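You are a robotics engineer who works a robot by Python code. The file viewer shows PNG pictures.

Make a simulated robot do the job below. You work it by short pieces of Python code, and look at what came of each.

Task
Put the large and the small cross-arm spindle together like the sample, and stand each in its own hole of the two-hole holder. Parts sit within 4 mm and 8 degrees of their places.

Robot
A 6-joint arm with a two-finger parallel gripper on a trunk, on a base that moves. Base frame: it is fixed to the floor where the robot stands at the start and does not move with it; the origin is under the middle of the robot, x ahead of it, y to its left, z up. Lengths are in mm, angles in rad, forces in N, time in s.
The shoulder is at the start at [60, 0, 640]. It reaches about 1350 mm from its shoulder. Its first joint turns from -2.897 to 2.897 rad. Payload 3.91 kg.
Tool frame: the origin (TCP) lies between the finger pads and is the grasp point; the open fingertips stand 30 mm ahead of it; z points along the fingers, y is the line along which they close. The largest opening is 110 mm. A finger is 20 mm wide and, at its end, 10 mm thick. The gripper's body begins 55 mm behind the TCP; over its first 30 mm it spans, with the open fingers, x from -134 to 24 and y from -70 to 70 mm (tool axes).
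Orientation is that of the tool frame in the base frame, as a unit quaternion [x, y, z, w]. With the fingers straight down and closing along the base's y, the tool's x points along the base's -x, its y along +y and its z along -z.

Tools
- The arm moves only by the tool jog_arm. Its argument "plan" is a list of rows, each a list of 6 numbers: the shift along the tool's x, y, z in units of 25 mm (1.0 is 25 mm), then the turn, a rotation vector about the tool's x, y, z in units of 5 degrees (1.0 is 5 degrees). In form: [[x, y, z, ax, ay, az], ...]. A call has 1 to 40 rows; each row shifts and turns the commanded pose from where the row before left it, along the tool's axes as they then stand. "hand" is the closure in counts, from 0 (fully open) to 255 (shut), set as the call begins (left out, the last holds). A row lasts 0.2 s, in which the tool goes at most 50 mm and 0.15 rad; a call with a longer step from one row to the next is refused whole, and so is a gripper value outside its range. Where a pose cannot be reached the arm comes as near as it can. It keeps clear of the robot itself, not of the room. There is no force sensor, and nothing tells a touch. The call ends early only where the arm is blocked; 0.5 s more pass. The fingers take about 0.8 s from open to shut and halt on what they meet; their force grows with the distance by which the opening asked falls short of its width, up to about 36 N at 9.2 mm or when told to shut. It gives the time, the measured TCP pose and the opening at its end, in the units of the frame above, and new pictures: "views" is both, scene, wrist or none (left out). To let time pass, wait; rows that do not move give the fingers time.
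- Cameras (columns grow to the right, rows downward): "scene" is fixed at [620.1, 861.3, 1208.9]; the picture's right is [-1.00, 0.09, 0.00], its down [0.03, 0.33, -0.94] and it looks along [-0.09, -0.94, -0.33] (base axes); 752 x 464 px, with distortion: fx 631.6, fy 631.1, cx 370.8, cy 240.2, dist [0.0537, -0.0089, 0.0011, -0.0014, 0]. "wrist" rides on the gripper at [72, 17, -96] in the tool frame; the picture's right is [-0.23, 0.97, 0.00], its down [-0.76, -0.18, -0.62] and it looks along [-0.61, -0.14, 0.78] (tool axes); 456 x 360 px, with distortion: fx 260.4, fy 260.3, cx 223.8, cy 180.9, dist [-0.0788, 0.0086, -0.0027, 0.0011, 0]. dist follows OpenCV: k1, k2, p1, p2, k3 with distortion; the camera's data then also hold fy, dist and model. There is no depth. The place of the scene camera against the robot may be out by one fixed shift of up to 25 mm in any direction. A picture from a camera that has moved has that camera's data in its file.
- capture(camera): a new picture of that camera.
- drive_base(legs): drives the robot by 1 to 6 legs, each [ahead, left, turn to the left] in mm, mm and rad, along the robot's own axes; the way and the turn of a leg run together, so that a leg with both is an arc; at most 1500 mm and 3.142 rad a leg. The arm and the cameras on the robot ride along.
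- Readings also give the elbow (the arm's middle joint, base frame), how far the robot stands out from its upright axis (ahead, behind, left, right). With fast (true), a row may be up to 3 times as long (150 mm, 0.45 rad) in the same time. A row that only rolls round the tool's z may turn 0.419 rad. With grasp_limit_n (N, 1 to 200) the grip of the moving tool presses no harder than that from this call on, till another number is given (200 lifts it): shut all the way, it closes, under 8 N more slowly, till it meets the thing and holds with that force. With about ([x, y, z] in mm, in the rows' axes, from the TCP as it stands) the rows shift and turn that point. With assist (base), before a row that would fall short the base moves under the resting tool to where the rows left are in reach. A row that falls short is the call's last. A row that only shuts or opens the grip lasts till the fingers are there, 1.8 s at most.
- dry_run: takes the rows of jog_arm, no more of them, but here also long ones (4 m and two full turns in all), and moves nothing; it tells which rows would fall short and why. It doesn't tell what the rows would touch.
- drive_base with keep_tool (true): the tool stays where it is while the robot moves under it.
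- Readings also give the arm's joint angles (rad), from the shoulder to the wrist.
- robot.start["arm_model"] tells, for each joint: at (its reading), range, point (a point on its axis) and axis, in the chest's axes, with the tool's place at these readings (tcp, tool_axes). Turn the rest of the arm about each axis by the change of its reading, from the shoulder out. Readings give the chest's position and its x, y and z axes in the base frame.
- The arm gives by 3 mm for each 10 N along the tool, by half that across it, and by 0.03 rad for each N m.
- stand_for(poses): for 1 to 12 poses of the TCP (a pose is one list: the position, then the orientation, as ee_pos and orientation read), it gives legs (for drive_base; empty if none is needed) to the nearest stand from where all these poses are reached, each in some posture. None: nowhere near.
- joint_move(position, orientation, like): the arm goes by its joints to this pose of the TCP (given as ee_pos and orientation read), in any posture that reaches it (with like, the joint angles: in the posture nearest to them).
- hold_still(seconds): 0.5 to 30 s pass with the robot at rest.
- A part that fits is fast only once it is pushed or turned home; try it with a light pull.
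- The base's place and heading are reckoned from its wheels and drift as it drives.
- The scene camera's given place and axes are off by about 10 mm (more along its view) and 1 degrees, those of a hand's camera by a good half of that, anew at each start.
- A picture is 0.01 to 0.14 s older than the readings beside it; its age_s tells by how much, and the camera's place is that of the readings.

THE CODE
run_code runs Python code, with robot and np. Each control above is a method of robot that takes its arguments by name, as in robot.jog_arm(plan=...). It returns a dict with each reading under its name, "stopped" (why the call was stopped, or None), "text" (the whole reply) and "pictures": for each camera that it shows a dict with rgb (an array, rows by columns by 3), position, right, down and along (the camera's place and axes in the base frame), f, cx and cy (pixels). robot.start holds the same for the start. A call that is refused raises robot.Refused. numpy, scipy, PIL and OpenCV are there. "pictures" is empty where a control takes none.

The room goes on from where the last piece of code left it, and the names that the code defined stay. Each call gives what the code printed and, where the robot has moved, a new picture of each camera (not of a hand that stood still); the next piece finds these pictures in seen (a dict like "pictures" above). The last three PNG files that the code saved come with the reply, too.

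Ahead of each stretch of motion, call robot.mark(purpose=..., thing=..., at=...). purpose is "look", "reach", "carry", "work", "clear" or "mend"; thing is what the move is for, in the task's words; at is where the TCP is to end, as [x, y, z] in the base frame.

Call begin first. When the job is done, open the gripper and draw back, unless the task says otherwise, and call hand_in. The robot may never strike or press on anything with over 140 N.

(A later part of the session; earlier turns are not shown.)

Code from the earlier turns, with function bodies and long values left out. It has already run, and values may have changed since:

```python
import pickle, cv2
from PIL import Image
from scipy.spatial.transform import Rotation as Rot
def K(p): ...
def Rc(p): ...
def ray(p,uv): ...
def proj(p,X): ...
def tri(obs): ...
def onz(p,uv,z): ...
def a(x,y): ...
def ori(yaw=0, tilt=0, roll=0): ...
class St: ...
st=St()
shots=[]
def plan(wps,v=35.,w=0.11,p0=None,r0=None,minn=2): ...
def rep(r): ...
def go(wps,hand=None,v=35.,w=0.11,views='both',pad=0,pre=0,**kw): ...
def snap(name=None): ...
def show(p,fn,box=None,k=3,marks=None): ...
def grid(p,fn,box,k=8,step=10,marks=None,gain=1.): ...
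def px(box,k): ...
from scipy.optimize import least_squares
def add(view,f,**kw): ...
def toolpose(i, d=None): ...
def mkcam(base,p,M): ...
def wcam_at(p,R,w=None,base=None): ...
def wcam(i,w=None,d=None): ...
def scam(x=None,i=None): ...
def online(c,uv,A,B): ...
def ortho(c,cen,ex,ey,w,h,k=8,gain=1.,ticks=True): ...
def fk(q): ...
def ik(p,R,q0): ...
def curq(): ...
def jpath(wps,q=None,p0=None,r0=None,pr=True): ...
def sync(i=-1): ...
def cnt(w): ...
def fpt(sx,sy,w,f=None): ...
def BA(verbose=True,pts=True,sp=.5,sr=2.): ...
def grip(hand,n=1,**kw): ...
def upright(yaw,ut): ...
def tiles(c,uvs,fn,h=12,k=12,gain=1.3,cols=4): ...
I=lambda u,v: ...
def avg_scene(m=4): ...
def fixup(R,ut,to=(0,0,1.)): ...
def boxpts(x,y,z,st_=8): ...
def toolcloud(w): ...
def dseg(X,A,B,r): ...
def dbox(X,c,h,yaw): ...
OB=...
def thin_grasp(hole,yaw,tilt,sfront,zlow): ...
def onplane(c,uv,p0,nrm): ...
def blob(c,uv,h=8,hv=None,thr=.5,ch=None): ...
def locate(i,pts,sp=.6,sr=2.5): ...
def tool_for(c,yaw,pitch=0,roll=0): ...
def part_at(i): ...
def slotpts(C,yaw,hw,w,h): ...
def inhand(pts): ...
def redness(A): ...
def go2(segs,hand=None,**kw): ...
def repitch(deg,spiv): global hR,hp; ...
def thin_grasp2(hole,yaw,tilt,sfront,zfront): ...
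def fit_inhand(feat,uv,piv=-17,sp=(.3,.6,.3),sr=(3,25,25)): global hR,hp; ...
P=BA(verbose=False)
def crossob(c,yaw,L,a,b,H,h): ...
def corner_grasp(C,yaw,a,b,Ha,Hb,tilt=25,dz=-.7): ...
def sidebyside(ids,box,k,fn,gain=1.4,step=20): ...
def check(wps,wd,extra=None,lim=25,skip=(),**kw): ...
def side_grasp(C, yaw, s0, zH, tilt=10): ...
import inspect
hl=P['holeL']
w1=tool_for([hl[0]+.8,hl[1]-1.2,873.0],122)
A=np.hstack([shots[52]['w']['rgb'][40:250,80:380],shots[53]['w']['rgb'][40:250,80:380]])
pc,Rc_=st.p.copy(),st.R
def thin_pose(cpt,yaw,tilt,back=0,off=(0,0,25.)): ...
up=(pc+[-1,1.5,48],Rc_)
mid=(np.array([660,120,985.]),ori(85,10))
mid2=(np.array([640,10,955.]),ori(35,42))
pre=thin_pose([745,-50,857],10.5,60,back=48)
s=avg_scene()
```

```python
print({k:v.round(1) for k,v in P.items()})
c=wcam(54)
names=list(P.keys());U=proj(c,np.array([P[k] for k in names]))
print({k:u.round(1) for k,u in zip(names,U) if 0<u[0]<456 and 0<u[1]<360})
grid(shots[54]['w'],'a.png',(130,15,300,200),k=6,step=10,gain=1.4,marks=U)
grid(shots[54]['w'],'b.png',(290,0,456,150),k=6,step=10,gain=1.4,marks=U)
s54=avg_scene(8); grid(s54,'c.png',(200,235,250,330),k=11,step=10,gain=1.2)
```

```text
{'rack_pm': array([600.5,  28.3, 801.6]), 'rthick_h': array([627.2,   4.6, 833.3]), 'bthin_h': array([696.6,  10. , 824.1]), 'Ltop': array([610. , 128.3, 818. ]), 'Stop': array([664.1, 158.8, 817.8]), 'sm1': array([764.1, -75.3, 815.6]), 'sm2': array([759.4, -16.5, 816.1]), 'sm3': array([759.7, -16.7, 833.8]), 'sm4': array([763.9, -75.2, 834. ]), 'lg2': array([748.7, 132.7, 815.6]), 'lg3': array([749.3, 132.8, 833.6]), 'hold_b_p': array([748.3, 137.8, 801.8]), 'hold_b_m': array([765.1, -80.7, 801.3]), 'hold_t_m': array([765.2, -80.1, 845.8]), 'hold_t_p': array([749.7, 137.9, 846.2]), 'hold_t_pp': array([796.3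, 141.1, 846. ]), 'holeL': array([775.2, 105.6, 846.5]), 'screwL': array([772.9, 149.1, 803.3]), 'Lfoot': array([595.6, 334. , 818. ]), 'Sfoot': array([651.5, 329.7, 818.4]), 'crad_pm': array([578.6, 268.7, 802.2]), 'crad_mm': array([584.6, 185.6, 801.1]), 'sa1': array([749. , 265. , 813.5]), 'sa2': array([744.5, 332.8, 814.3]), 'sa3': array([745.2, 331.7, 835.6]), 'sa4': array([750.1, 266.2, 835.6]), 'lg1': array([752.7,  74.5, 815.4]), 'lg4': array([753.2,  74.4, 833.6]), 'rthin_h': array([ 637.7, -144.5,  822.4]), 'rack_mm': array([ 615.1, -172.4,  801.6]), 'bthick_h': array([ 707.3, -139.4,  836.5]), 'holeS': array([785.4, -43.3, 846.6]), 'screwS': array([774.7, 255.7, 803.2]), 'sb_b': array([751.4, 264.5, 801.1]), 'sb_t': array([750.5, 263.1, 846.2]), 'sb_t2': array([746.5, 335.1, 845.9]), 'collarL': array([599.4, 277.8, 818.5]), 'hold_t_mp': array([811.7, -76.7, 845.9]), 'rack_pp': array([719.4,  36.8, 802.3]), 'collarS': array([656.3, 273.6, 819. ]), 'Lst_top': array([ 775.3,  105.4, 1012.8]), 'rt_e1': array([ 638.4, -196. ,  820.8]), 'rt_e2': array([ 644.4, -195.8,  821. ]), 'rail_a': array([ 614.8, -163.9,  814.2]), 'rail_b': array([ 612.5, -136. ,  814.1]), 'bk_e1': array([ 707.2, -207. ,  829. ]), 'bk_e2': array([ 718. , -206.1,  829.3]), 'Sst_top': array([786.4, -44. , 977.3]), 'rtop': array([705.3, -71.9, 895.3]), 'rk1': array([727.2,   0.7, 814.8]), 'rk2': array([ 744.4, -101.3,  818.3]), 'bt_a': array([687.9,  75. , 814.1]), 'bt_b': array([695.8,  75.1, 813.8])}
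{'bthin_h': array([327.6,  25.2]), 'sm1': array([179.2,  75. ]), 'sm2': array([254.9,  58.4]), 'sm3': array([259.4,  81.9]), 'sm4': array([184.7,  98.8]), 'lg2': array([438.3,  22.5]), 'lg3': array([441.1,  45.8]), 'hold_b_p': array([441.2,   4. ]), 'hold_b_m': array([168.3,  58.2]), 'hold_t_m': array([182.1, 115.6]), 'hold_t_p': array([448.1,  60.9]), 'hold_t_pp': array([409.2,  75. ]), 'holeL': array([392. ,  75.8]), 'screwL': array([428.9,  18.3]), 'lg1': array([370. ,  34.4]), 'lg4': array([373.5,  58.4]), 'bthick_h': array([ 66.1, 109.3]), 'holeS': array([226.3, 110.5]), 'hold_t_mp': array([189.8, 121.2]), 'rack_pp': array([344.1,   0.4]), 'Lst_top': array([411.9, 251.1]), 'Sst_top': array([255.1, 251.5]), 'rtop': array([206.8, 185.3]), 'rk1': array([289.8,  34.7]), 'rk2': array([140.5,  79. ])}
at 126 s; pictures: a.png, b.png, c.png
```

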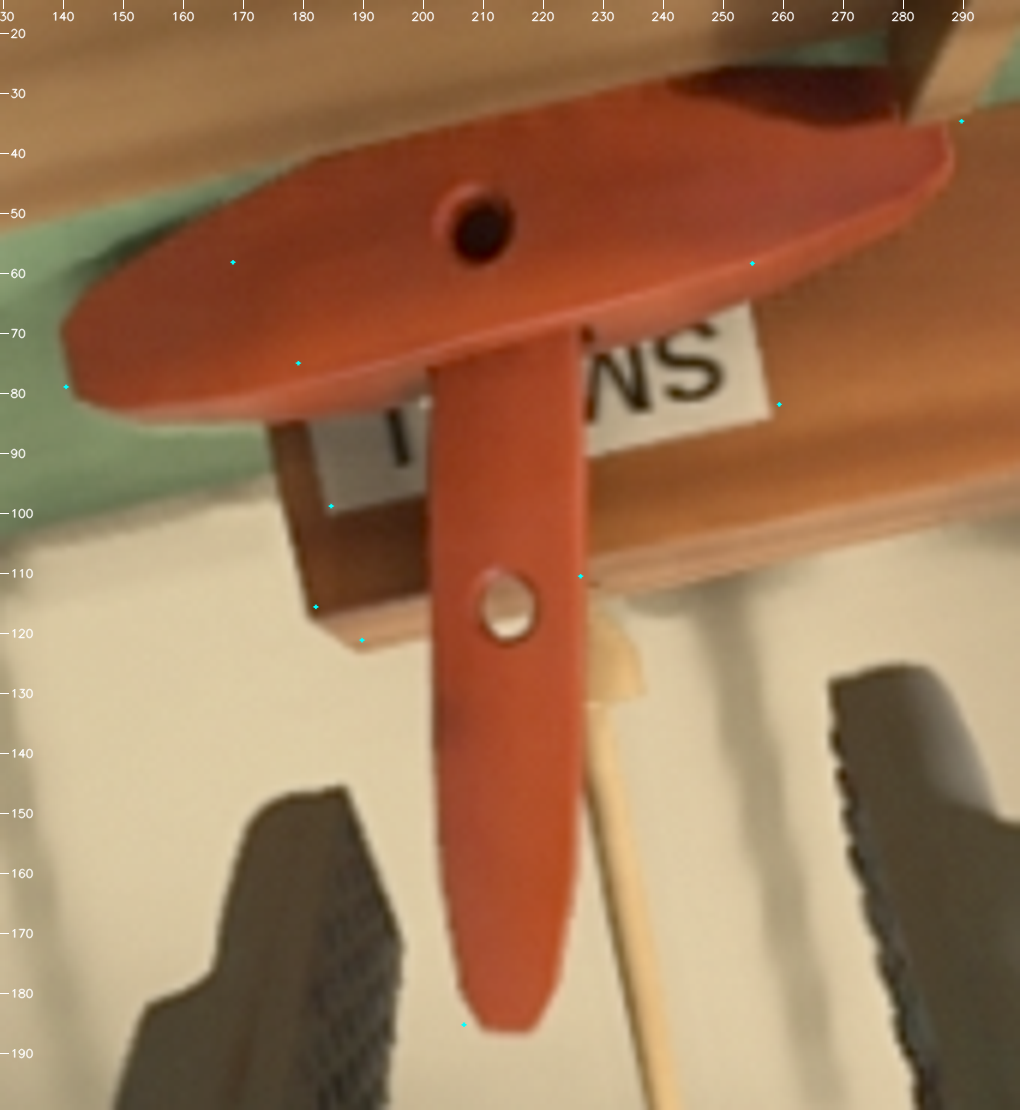

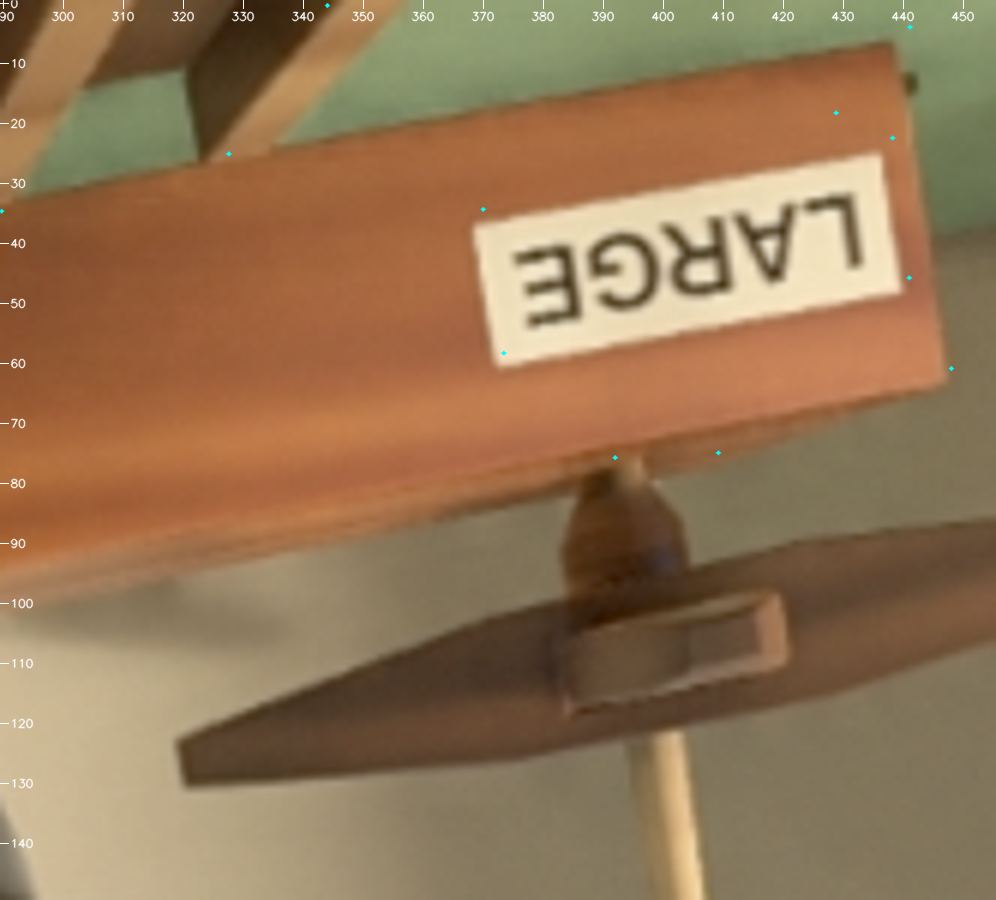

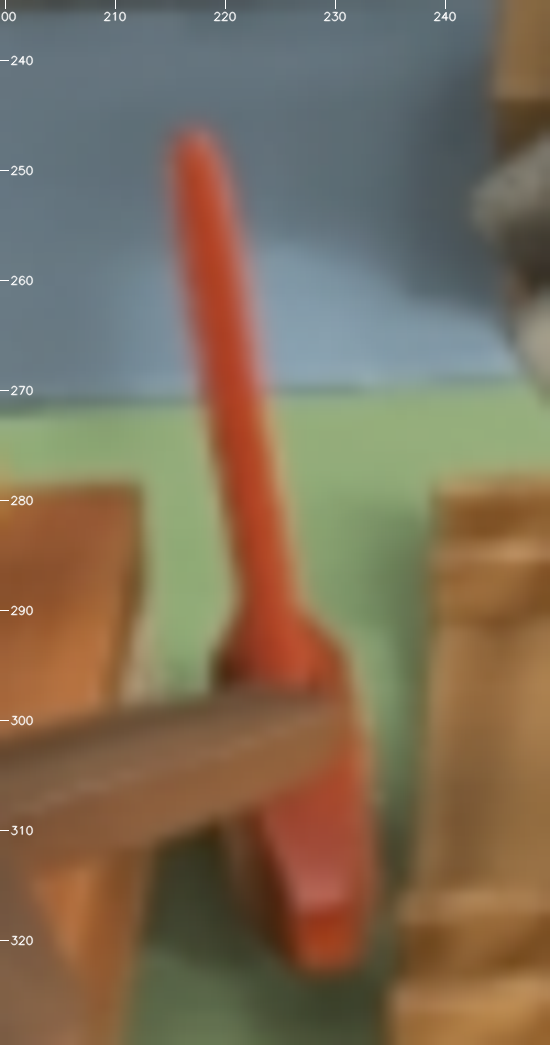

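```python
locate(54,{'lg1':(368.4,37.0),'lg2':(436.3,24.8),'lg3':(439.7,48),'lg4':(372.4,60.7),'sm3':(258.2,83.8),'sm4':(184,100.4),'hold_t_m':(181,117.3),'hold_t_p':(447.2,63),'hold_t_mp':(189.3,123)})
for i in range(14,34):
    c=wcam(i);u=proj(c,np.array([P['rthick_h'],P['rthin_h']]));print(i,u.round(0).tolist(),np.linalg.norm(c['position']-P['rthick_h']).round(0),np.linalg.norm(c['position']-P['rthin_h']).round(0))
A=np.vstack([np.hstack([cv2.resize(shots[i]['w']['rgb'],(342,270),interpolation=cv2.INTER_AREA) for i in r]) for r in ([19,20,21,22],[23,24,25,26],[27,28,29,30],[31,32,33,34])])
Image.fromarray(A).save('a.png')
```

```text
locate 54 [-0.31  0.93 -0.9  -1.45  2.92  1.14] res [ 0.3 -0.4  0.5  0.  -0.1  0.  -0.2 -0.2  0.2  0.1 -0.1  0.2  0.3  0.1 -0.6  0.1 -0.2 -0.2]
14 [[304.0, 270.0], [405.0, 167.0]] 277.0 322.0
15 [[320.0, 359.0], [434.0, 240.0]] 281.0 304.0
16 [[324.0, 372.0], [448.0, 241.0]] 261.0 286.0
17 [[329.0, 384.0], [464.0, 240.0]] 242.0 268.0
18 [[329.0, 384.0], [464.0, 240.0]] 242.0 268.0
19 [[250.0, 182.0], [231.0, 130.0]] 325.0 184.0
20 [[252.0, 207.0], [235.0, 171.0]] 316.0 171.0
21 [[254.0, 207.0], [238.0, 171.0]] 316.0 170.0
22 [[253.0, 207.0], [237.0, 172.0]] 317.0 171.0
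23 [[248.0, 196.0], [103.0, 210.0]] 243.0 293.0
24 [[246.0, 190.0], [83.0, 208.0]] 212.0 268.0
25 [[242.0, 183.0], [62.0, 204.0]] 187.0 249.0
26 [[239.0, 179.0], [44.0, 202.0]] 169.0 236.0
27 [[271.0, -127.0], [19.0, -49.0]] 196.0 232.0
28 [[1207.0, -11648.0], [-937.0, -1443.0]] 202.0 231.0
29 [[213.0, -26.0], [72.0, 92.0]] 185.0 263.0
30 [[152.0, 184.0], [205.0, 244.0]] 209.0 336.0
31 [[138.0, 221.0], [203.0, 272.0]] 179.0 311.0
32 [[137.0, 221.0], [202.0, 270.0]] 179.0 312.0
33 [[471.0, 168.0], [245.0, 199.0]] 225.0 187.0
at 126 s; pictures: a.png
```

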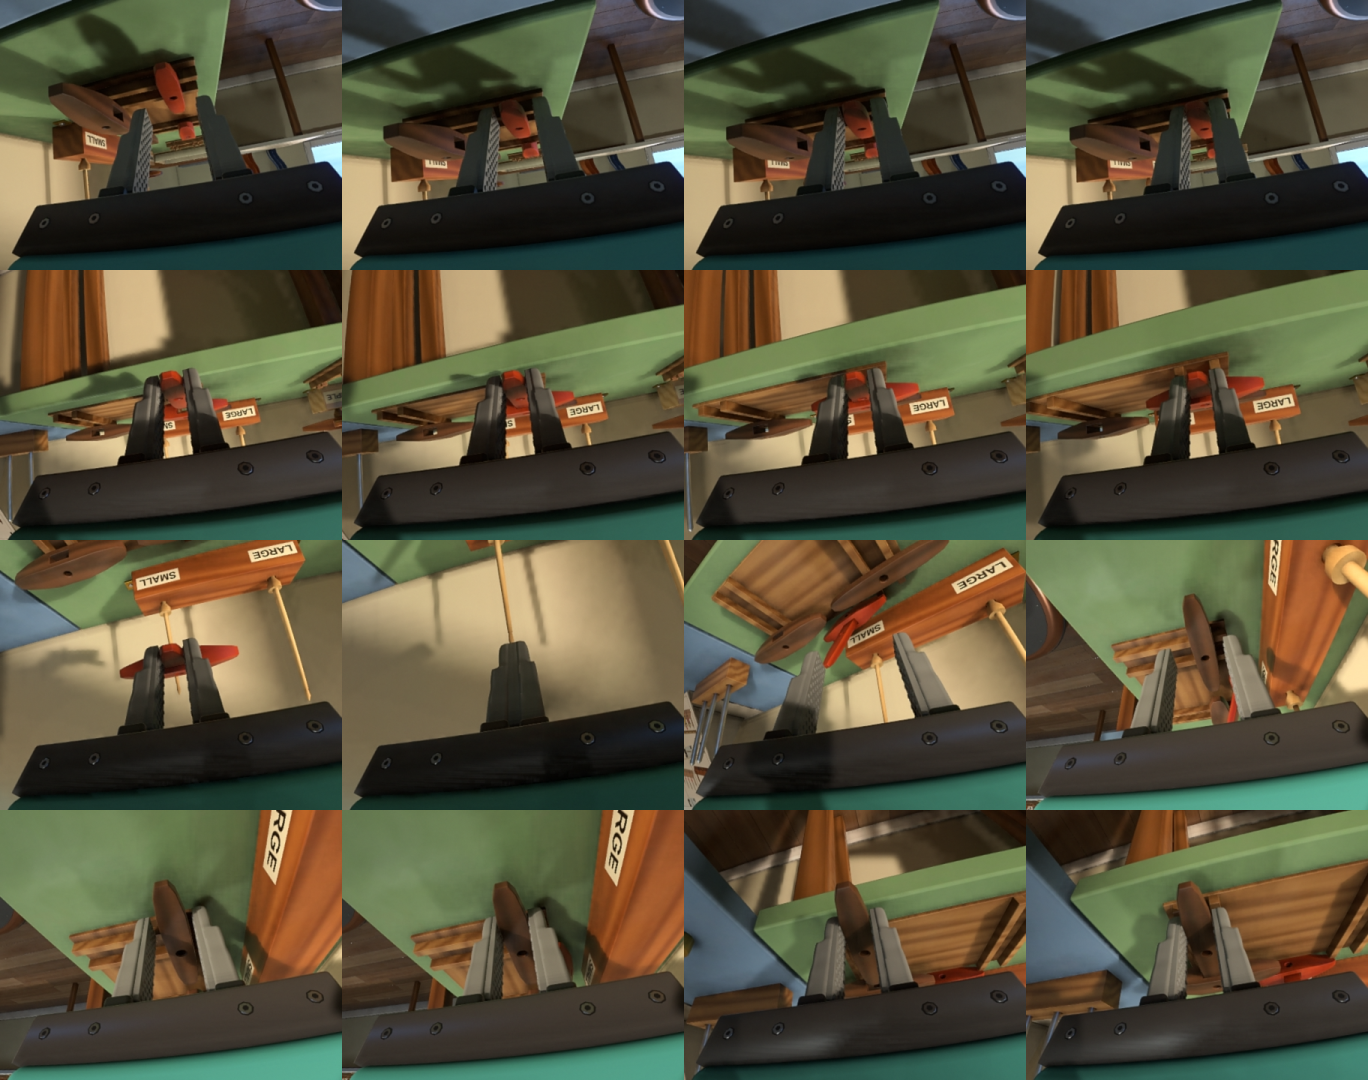

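```python
for i in range(0,14):
    c=wcam(i);u=proj(c,np.array([P['rthick_h'],P['rthin_h']]));d=c['position']-P['rthick_h'];d2=c['position']-P['rthin_h'];print(i,u.round(0).tolist(),np.linalg.norm(d).round(0),(d[2]/np.linalg.norm(d)).round(2),np.linalg.norm(d2).round(0),(d2[2]/np.linalg.norm(d2)).round(2))
ex=np.array([np.cos(np.radians(94.2)),np.sin(np.radians(94.2)),0]);ey=np.array([-ex[1],ex[0],0])
rowsA=[]
for i in (0,1,2):
    rowsA.append(np.hstack([ortho(wcam(i),P[k],ex,ey,120,40,k=5,gain=1.4,ticks=False) for k in ('rthick_h','rthin_h')]))
rowsA.append(np.hstack([ortho(wcam(14),P['rthin_h'],ex,ey,120,40,k=5,gain=1.4,ticks=False),ortho(wcam(19),P['rthin_h'],ex,ey,120,40,k=5,gain=1.4,ticks=False)]))
Image.fromarray(np.vstack(rowsA)).save('a.png')
```

```text
0 [[44.0, 211.0], [-4.0, 221.0]] 621.0 0.57 742.0 0.49
1 [[12.0, 180.0], [-76.0, 194.0]] 342.0 0.52 467.0 0.41
2 [[240.0, 178.0], [59.0, 194.0]] 190.0 0.56 249.0 0.47
3 [[411.0, 478.0], [313.0, 314.0]] 88.0 0.66 224.0 0.31
4 [[356.0, 300.0], [303.0, 267.0]] 95.0 0.28 242.0 0.15
5 [[354.0, 301.0], [301.0, 267.0]] 95.0 0.28 242.0 0.16
6 [[398.0, 144.0], [466.0, 52.0]] 325.0 0.87 425.0 0.69
7 [[439.0, 222.0], [514.0, 110.0]] 303.0 0.86 390.0 0.69
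8 [[457.0, 222.0], [538.0, 98.0]] 281.0 0.84 372.0 0.66
9 [[473.0, 220.0], [557.0, 87.0]] 266.0 0.81 360.0 0.63
10 [[476.0, 220.0], [562.0, 86.0]] 266.0 0.81 360.0 0.63
11 [[161.0, 478.0], [239.0, 320.0]] 92.0 0.61 226.0 0.29
12 [[185.0, 328.0], [240.0, 278.0]] 96.0 0.29 241.0 0.16
13 [[186.0, 326.0], [242.0, 278.0]] 96.0 0.28 241.0 0.16
at 126 s; pictures: a.png
```

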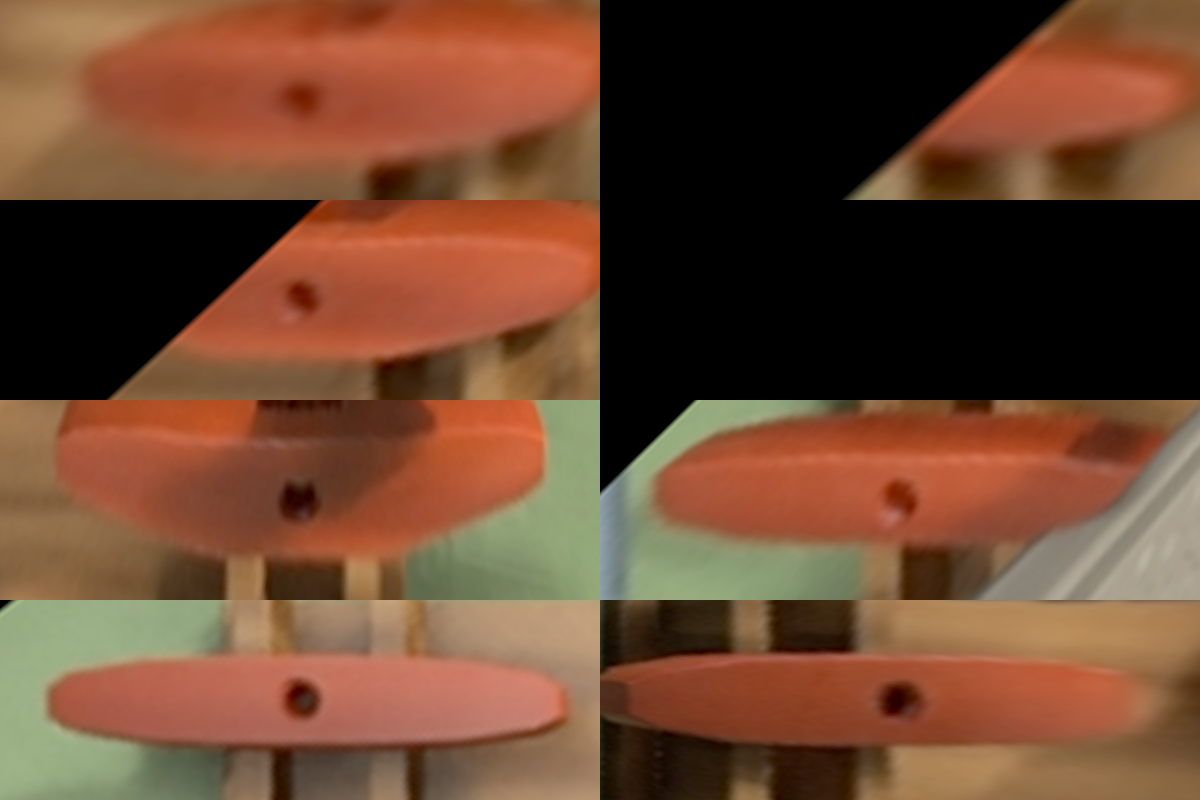

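```python
print([ (j['range']) for j in robot.start['arm_model']['joints']] if 'joints' in robot.start['arm_model'] else robot.start['arm_model'])
c=wcam(54)
top,e=tri([(c,(214,186.6)),(s54,(217.2,246.3))]);print('thin top',top,e)
# thin hole: on the plane of the thin arm as seen edge-on by the scene camera
for uv in [(220.6,268),(221.3,272),(222,276),(224,288)]:
    print(uv,tri([(c,(214.3,115.5)),(s54,uv)]))
print('thick +y end',tri([(c,(287.5,38)),(s54,(229,319.7))]))
print(c['position'])
```

```text
{'at': [-0.84352, -0.04485, 0.0, 1.58598, -0.00087, 1.59925, 0.84334], 'range': [[-2.86234, 2.86234], [-1.46608, 2.05949], [0.0, 0.0], [0.03491, 2.56563], [-2.86234, 2.86234], [-2.00713, 2.00713], [-3.00197, 3.00197]], 'point': [[-1.1, -0.7, -149.3], [-1.4, -0.9, 0.7], [-7.1, -7.1, 178.3], [10.4, 13.0, 595.0], [125.7, 142.6, 646.8], [372.9, 420.4, 658.8], [373.2, 420.6, 588.8]], 'axis': [[0.0022, 0.0014, -1.0], [-0.747, 0.6648, -0.0007], [0.0, 0.0, 0.0], [-0.747, 0.6648, -0.0007], [0.6645, 0.7466, 0.0321], [-0.747, 0.6648, -0.0015], [0.0036, 0.0018, -1.0]], 'slides': [False, False, False, False, False, False, False], 'tcp': [373.7, 420.8, 453.8], 'tool_axes': [[-1.0, -0.0002, -0.0036], [-0.0002, 1.0, 0.0018], [0.0036, 0.0018, -1.0]]}
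thin top [751.59 -66.95 902.67] [0.0, 0.0]
(220.6, 268) (array([747.13, -58.83, 860.62]), [9.2, 9.2])
(221.3, 272) (array([746.66, -57.84, 857.72]), [6.1, 6.1])
(222, 276) (array([746.17, -56.8 , 854.84]), [3.0, 3.0])
(224, 288) (array([744.77, -53.49, 846.28]), [6.3, 6.3])
thick +y end (array([732.06,   2.13, 813.05]), [0.6, 0.6])
[557.   -67.55 874.63]
at 126 s; pictures: none, as the robot has not moved
```

```python
def unit(v): v=np.array(v,float);return v/np.linalg.norm(v)
c=wcam(54)
# thick arm: centre, yaw
def ek(x):
    C=np.array([x[0],x[1],x[3]]);a=np.radians(x[2]);n=np.array([np.cos(a),np.sin(a),0]);u=np.array([-n[1],n[0],0]);L=x[4]
    return np.r_[(proj(c,np.array([C-9.65*n]))[0]-(208.3,51.9))/.4,(proj(c,np.array([C-L*u-3.3*n]))[0]-(140.6,73.3))/[.5,1.5],(proj(c,np.array([C+L*u+2.5*n]))[0]-(287.8,38.5))/[.8,1.5],(proj(s54,np.array([C+L*u]))[0]-(229,319.7))/.4,(x[3]-813.3)/.5,(L-52)/1.,(x[2]-10.5)/2,(x[0]-741)/1.5]
so=least_squares(ek,[741,-48,10.5,813.3,52]);print(so.x,ek(so.x).round(1));KC=np.array([so.x[0],so.x[1],so.x[3]]);Kyaw=so.x[2]
kn=np.array([np.cos(np.radians(Kyaw)),np.sin(np.radians(Kyaw)),0]);ku=np.array([-kn[1],kn[0],0])
def en(x):
    H=x[:3];a=unit([x[3],x[4],1]);w=unit(ku-(ku@a)*a);n=np.cross(w,a)
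    return np.r_[(proj(c,np.array([H-4.1*n]))[0]-(214.2,115.1))/.4,(proj(c,np.array([H+52*a]))[0]-(214,186.6))/.5,(proj(s54,np.array([H+52*a]))[0]-(217.2,246.3))/.6,(proj(s54,np.array([H-10*a]))[0][0]-223.7)/.4,((H-52*a)[2]-802)/1.,(H-40*a-KC)@kn/1]
so=least_squares(en,[745.7,-55.9,852.3,.11,-.21]);print(so.x,en(so.x).round(1))
NH=so.x[:3];Na=unit([so.x[3],so.x[4],1]);Nw=unit(ku-(ku@Na)*Na);Nn=np.cross(Nw,Na);print(NH,Na,Nw,Nn,'nose',NH-52*Na)
# small shaft top
def es(x):
    X=np.array([x[0],x[1],977.3]);B=np.array([785.4,-43.4,850.]);U=proj(c,np.array([B,X]));d=unit(U[1]-U[0]);nn=np.array([-d[1],d[0]])
    return np.r_[proj(s54,X[None])[0][0]-186.2,(np.array([248.3,245])-U[0])@nn]
so=least_squares(es,[786,-47]);print('small top',so.x);ST=np.array([*so.x,977.3])
OB['Sstand']=lambda X:np.minimum(dseg(X,(785.4,-43.4,845),ST-[0,0,2],3.2),dseg(X,(785.4,-43.6,850),(785.4,-43.6,858),9))
_tc=toolcloud
def toolcloud(w):
    d=_tc(w);d['body']=np.vstack([boxpts((-26,26),(-58,58),(-110,-75),10),boxpts((-33,33),(-33,33),(-230,-105),12)]);d['black']=boxpts((-48,-24),(-24,24),(-120,-70),8);d['brk']=boxpts((-125,-30),(-25,15),(-160,-128),8)
    d['rod']=np.array([[30+t*45,7+t*7,-128+t*12] for t in np.linspace(0,1,8)]);return d
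th=np.radians(38);zt=-Na*np.cos(th)+Nn*np.sin(th);Rg=Rot.from_matrix(np.column_stack([np.cross(Nw,zt),Nw,zt]))
CP=np.array([2.,0,21.5]);cpt=NH+20*Na;gN=(cpt-Rg.apply(CP),Rg);print(gN[0],zt)
apN=(gN[0]-zt*24,Rg)
sync(54);check([apN,gN],44,skip=('redpair',));jpath([apN,gN])
# roll of the thick arm at the front of the rails
def endgrasp(C,yaw,tilt,off=(5,0,22.)):
    R=ori(yaw,tilt);return np.array(C,float)-R.apply(off),R
g1=endgrasp(KC,Kyaw,50);q=ik(*g1,curq());print(q)
check([g1],110,skip=('redpair',),p0=g1[0]+[0,0,1],r0=g1[1])
for t1 in (100,110):
    w=[endgrasp(KC+[-15,0,40],Kyaw,55),endgrasp([650,-15,860],6,85),endgrasp([622,4,829.5],4.2,t1)]
    jpath(w,q=q,p0=g1[0],r0=g1[1]);check(w,104,skip=('redpair',),p0=g1[0],r0=g1[1])
```

```text
[742.45 -49.31  12.01 812.75  52.21] [ 1.2  0.1 -0.7  1.2 -1.  -0.5  0.5 -0.8 -1.1  0.2  0.8  1. ]
[745.7  -55.2  852.14   0.11  -0.23] [ 0.   0.4 -0.  -0.4  0.5  0.1 -0.3 -0.2 -0.3]
[745.7  -55.2  852.14] [ 0.11 -0.23  0.97] [-0.19  0.95  0.24] [ 0.98  0.21 -0.06] nose [740.2  -43.46 801.79]
small top [786.92 -48.02]
[738.35 -66.24 889.79] [ 0.52  0.31 -0.8 ]
8 rows {('fing', 'holder'): (14.3, 7), ('fing', 'Sstand'): (25.0, 7), ('prot', 'Sstand'): (14.8, 7)}
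8 end [ 0.22  0.04  1.95  0.64  0.77 -0.72] min [ 0.2  -0.15  1.94  0.63  0.34 -1.67] max [ 0.24  0.04  2.24  1.48  0.79 -0.71] step [0.01 0.04 0.06 0.22 0.09 0.23]
[ 0.16 -0.    2.17  1.14  0.31 -1.36]
2 rows {('fing', 'table'): (3.3, 1), ('fing', 'holder'): (12.1, 0), ('fing', 'rack'): (1.9, 1), ('prot', 'Sstand'): (10.3, 0), ('cam', 'table'): (11.7, 1), ('cam', 'rack'): (-0.5, 1)}
11 end [ 0.04 -0.06  2.64  3.02  1.19 -3.08] min [ 0.04 -0.17  2.17  1.14  0.31 -3.08] max [ 0.18 -0.    2.64  3.02  1.19 -1.36] step [0.02 0.05 0.06 0.4  0.17 0.38]
11 rows {('fing', 'table'): (14.6, 10), ('fing', 'holder'): (15.1, 0), ('fing', 'rack'): (7.9, 10), ('prot', 'Sstand'): (20.6, 0), ('cam', 'table'): (15.6, 4), ('cam', 'rack'): (11.8, 0), ('rail', 'table'): (19.3, 9)}
13 end [ 0.03  0.04  2.65  3.04  1.47 -3.09] min [ 0.03 -0.18  2.17  1.14  0.31 -3.09] max [ 0.18  0.04  2.65  3.04  1.47 -1.36] step [0.02 0.06 0.06 0.39 0.18 0.38]
13 rows {('fing', 'table'): (4.8, 12), ('fing', 'holder'): (15.1, 0), ('fing', 'rack'): (4.3, 12), ('prot', 'Sstand'): (20.3, 0), ('cam', 'table'): (17.3, 4), ('cam', 'rack'): (11.5, 0), ('rail', 'table'): (14.2, 12)}
at 126 s; pictures: none, as the robot has not moved
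```

```python
robot.mark(purpose='mend',thing='fallen small thin arm',at=[float(x) for x in gN[0]])
go([apN,gN],v=20,w=.08); snap()
p_,R_=toolpose(55);print('contact in tool',R_.inv().apply(cpt-p_))
c=wcam(55);Xs=np.array([NH-4.1*Nn,NH+52*Na,KC-9.65*kn,KC+52.2*ku,KC-52.2*ku,P['sm3'],P['hold_t_m']])
grid(shots[55]['w'],'a.png',(100,20,360,260),k=4,step=20,gain=1.4,marks=proj(c,Xs))
s=avg_scene(); grid(s,'b.png',(160,170,320,330),k=6,step=20,gain=1.2)
```

```text
t 128.7 ee [738.8 -66.8 890.1] err [ 0.45 -0.56  0.31] rot err deg [-0.02 -0.22 -0.18] width 44.1 stopped None j [0.223, 0.028, 0.0, 1.955, 0.642, 0.757, -0.724]
shot 55
contact in tool [ 2.47  0.79 21.14]
at 129 s; pictures: scene, wrist, a.png, b.png
```

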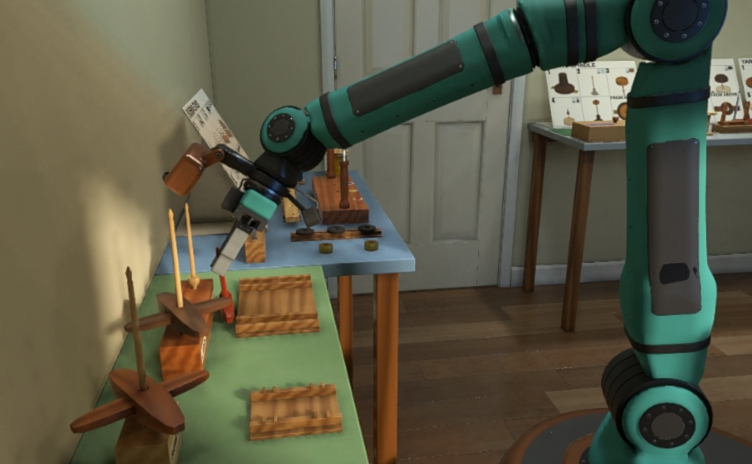

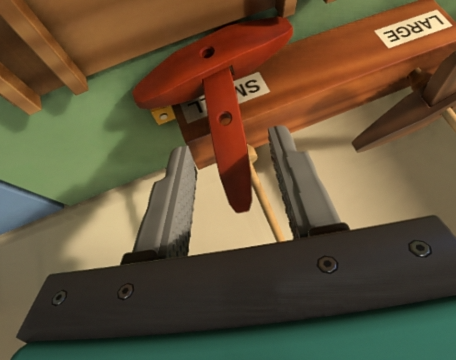

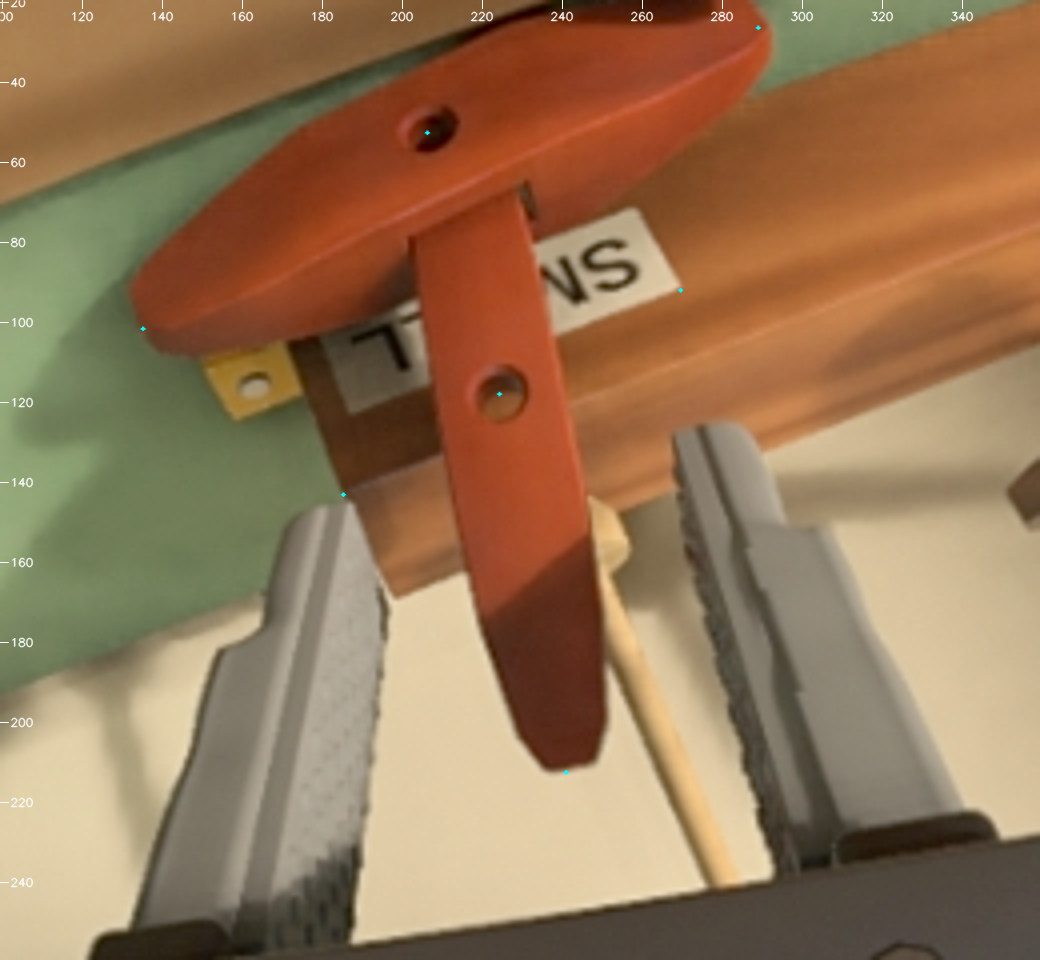

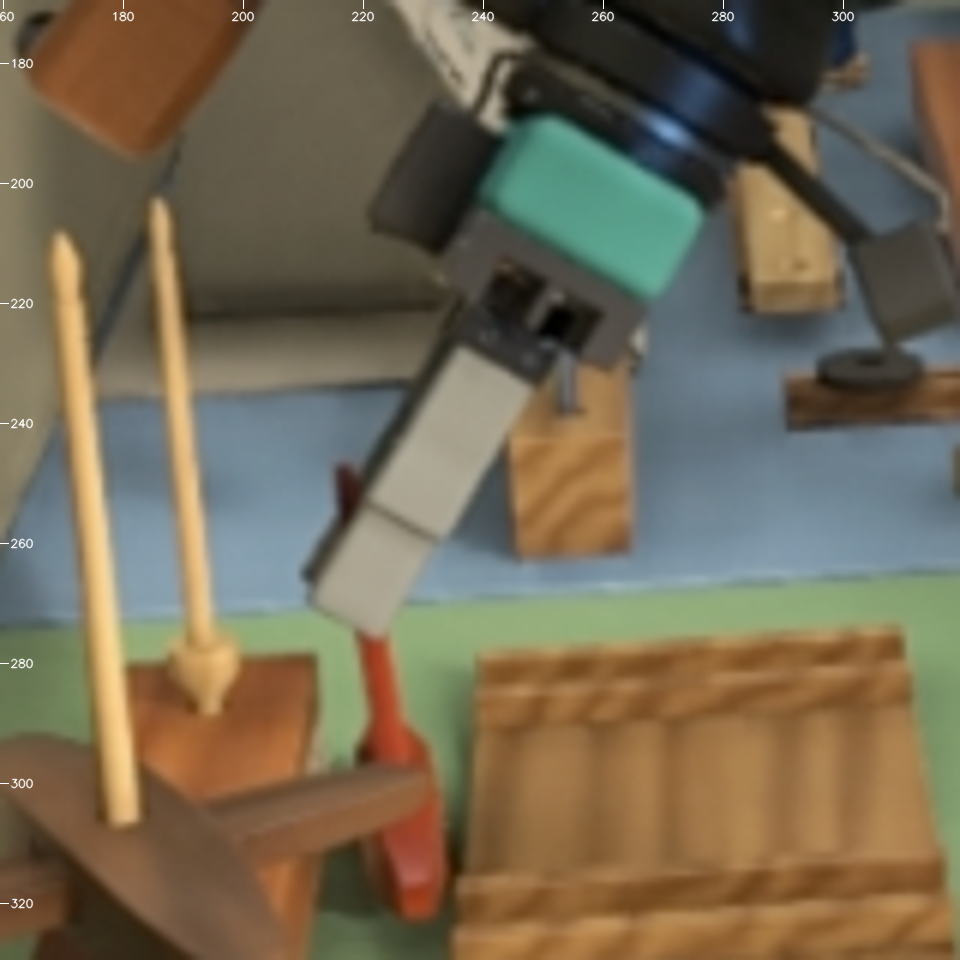

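```python
grip(255,grasp_limit_n=12)
w1=(st.p+Na*36,st.R)
robot.mark(purpose='mend',thing='draw the small thin arm out of the slot',at=[float(x) for x in w1[0]])
go([w1],v=12); snap()
p_,R_=toolpose(55)
hp=R_.inv().apply(NH-p_);hp[1]=0; hR=R_.inv()*Rot.from_matrix(np.column_stack([-Na,Nw,Nn]))
print(hp,hR.as_matrix())
F=np.array([[0,0,-4.1],[52,0,0],[-52,0,0]])
grid(shots[56]['w'],'a.png',(100,0,360,260),k=4,step=20,gain=1.4,marks=inhand(F))
s=avg_scene(); grid(s,'b.png',(160,150,320,330),k=6,step=20,gain=1.2)
```

```text
t 131.1 ee [738.6 -66.7 890.3] err [ 0.25 -0.46  0.51] rot err deg [ 0.13 -0.42 -0.29] width 17.7 stopped None j [0.223, 0.026, 0.0, 1.957, 0.648, 0.756, -0.728]
t 132.6 ee [742.3 -75.4 923.3] err [ 0.14 -1.03 -1.35] rot err deg [ 0.13 -0.42 -0.29] width 17.7 stopped None j [0.236, 0.017, 0.0, 1.899, 0.614, 0.815, -0.686]
shot 56
[14.87  0.   36.83] [[ 0.62  0.   -0.78]
 [ 0.    1.    0.  ]
 [ 0.78 -0.    0.62]]
at 133 s; pictures: scene, wrist, a.png, b.png
```

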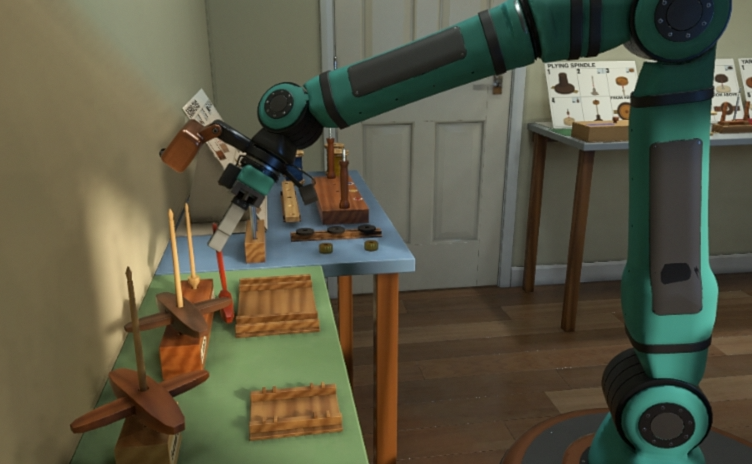

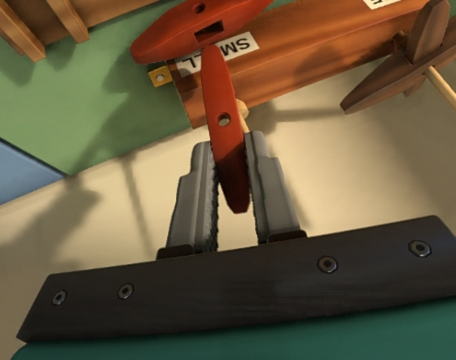

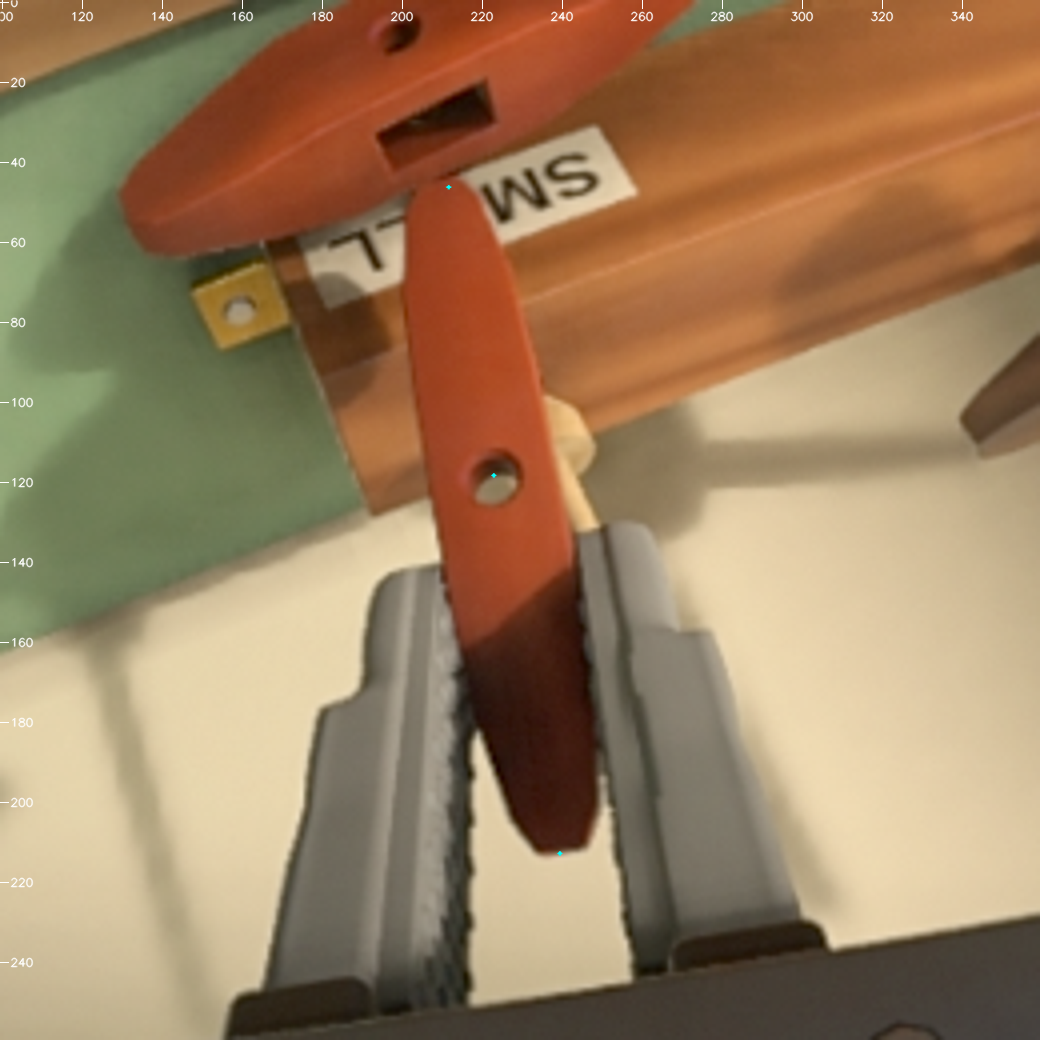

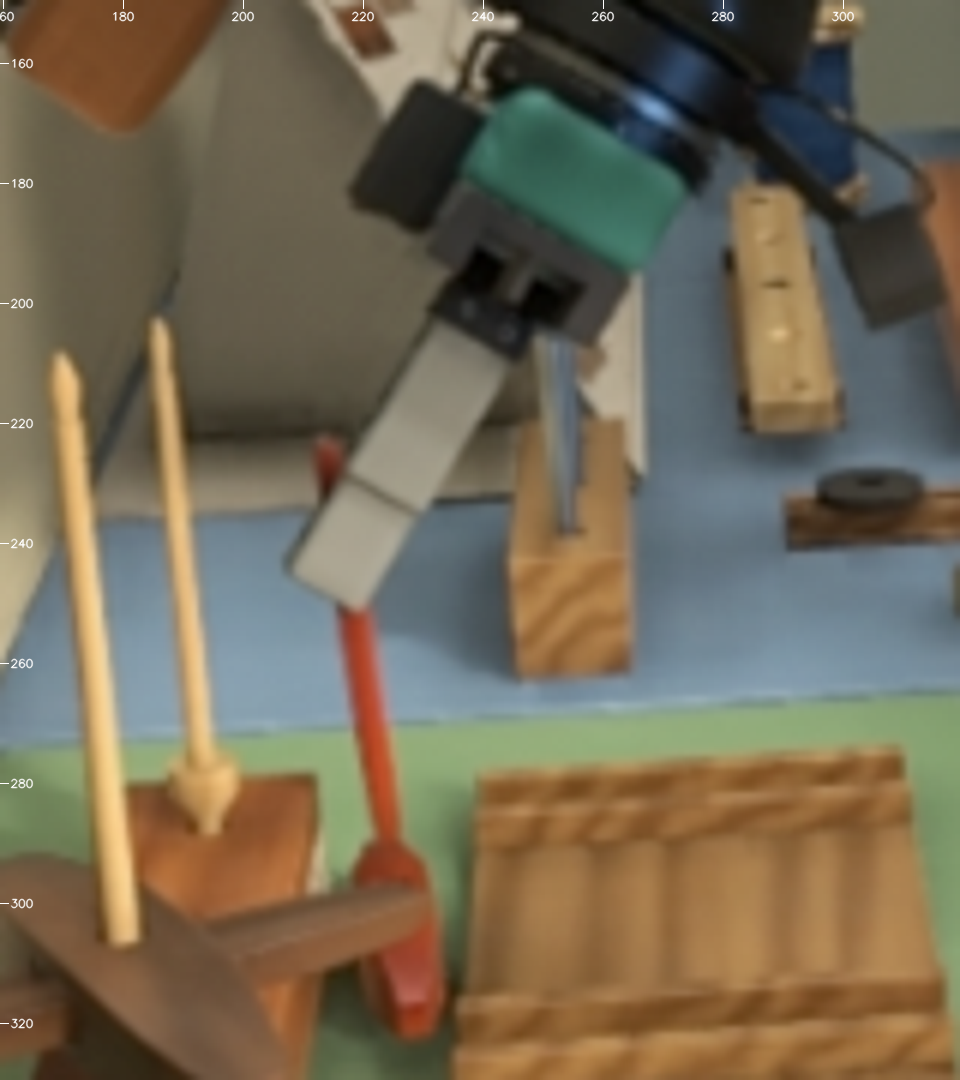

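```python
PV=np.array([6.,0,26]);Lp=np.linalg.norm(hp+hR.apply([52,0,0])-PV);print(Lp)
hd=np.array([np.cos(np.radians(4.2)),np.sin(np.radians(4.2)),0]);Rl=ori(4.2,53)
e0=np.degrees(np.arcsin(-(Rl*hR).apply([1,0,0])[2]));print(e0)
N0=np.array([720.,-42,804])
def lay(e,drag,dz=0):
    er=np.radians(e);return N0-hd*(drag+Lp*np.cos(er))+[0,0,Lp*np.sin(er)+2.0*np.cos(er)+dz]-Rl.apply(PV),Rl
A=lay(e0,-3,30);B=lay(e0,0,1.5)
arc1=[lay(e0-3,1.5),lay(65,4),lay(55,5.5),lay(42,6.5)]
held=hp+hR.apply(boxpts((-52,52),(-6,6),(-3,3),6))
OB['redpair']=lambda X:dbox(X,KC,(9.7,52,12),Kyaw)
check([A,B],17.7,extra=held,skip=('rack',));jpath([A,B]+arc1)
robot.mark(purpose='mend',thing='lay the small thin arm flat on the rack board',at=[float(x) for x in lay(6,7)[0]])
go2([([A,B],14,.07),(arc1,7,.05)]); snap()
s=avg_scene(); grid(s,'b.png',(200,190,360,340),k=6,step=20,gain=1.2,marks=proj(s,np.array([N0-hd*6.5,st.p+st.R.apply(PV)])))
```

```text
66.00231978114508
75.32229575962384
7 rows {('held', 'holder'): (19.5, 0), ('held', 'redpair'): (6.3, 5), ('held', 'table'): (4.7, 6)}
9 end [ 0.14 -0.19  2.29  0.94  0.21 -1.05] min [ 0.12 -0.19  1.9   0.6   0.21 -1.05] max [ 0.24  0.02  2.29  0.94  0.81 -0.68] step [0.02 0.04 0.06 0.15 0.12 0.15]
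t 137.7 ee [646.6 -48.5 869.1] err [-0.89 -1.18 -0.99] rot err deg [ 0.12 -0.28  0.21] width 17.7 stopped None j [0.141, -0.195, 0.0, 2.297, 0.969, 0.209, -1.086]
shot 57
at 138 s; pictures: scene, wrist, b.png
```

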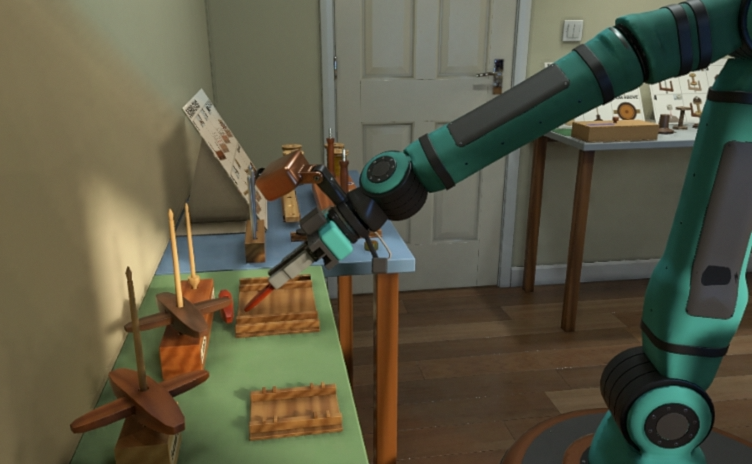

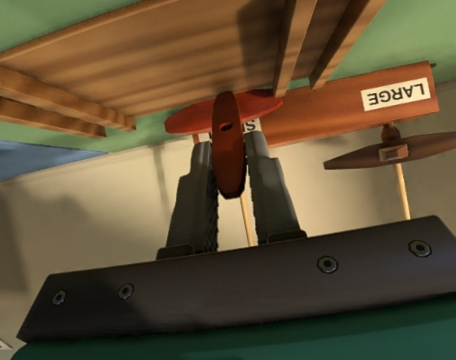

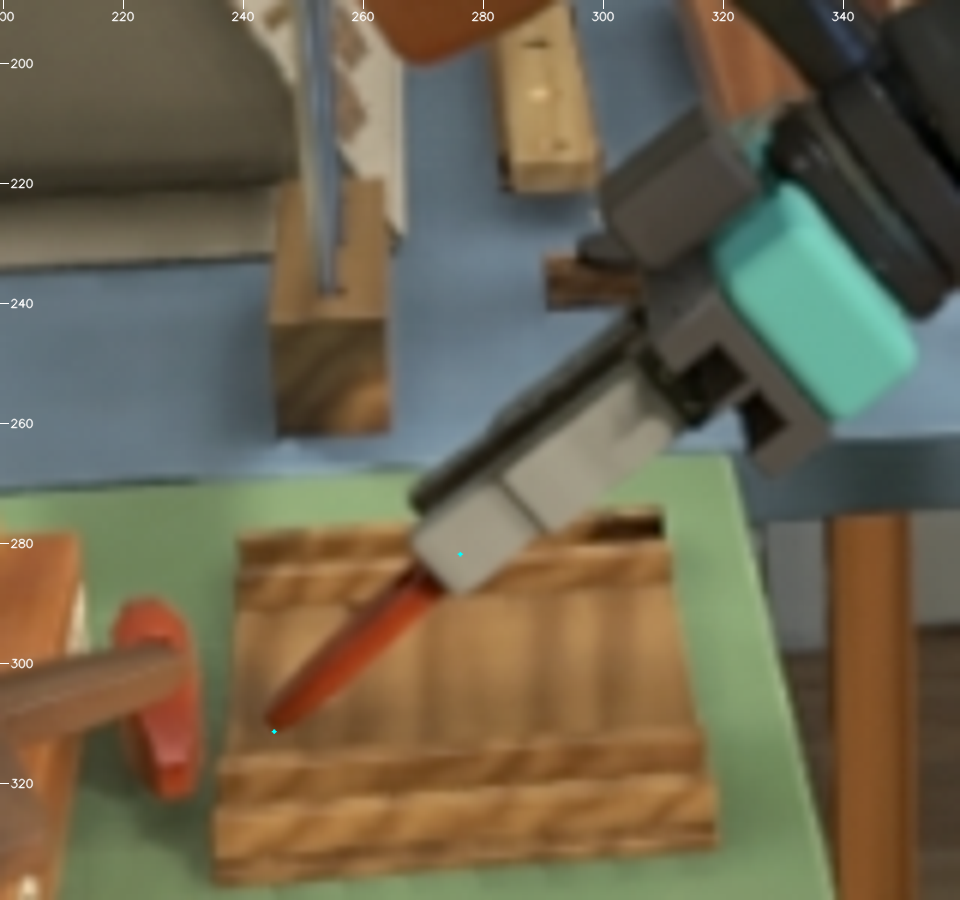

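```python
arc2=[lay(30,7),lay(17,7),lay(5.5,7)]
go(arc2,v=8,w=.05,views='none')
robot.mark(purpose='clear',thing='small thin arm',at=[float(x) for x in st.p])
grip(cnt(36),n=2); snap()
s=avg_scene(); grid(s,'b.png',(200,230,360,350),k=6,step=20,gain=1.2)
# end grasp of the thick arm: refine its pose with three wrist views
print(proj(wcam(56),np.array([KC-9.65*kn,KC+[0,0,12],KC-52.2*ku])))
grid(shots[58]['w'],'a.png',(130,60,330,220),k=5,step=20,gain=1.4,marks=proj(wcam(58),np.array([KC-9.65*kn,KC+52.2*ku,KC-52.2*ku])))
```

```text
t 139.6 ee [631.2 -48.4 832.5] err [ 0.81  0.18 -0.26] rot err deg [ 0.07 -0.28  0.06] width 17.4 stopped None j [0.15, -0.188, 0.0, 2.368, 1.339, 0.183, -1.466]
t 140.4 ee [631.  -48.4 832.2] err [ 0.61  0.18 -0.56] rot err deg [ 0.06 -0.23  0.05] width 35.4 stopped None j [0.15, -0.188, 0.0, 2.368, 1.333, 0.183, -1.461]
shot 58
[[199.52   6.84]
 [210.21  31.51]
 [133.18  55.85]]
at 140 s; pictures: scene, wrist, b.png, a.png
```

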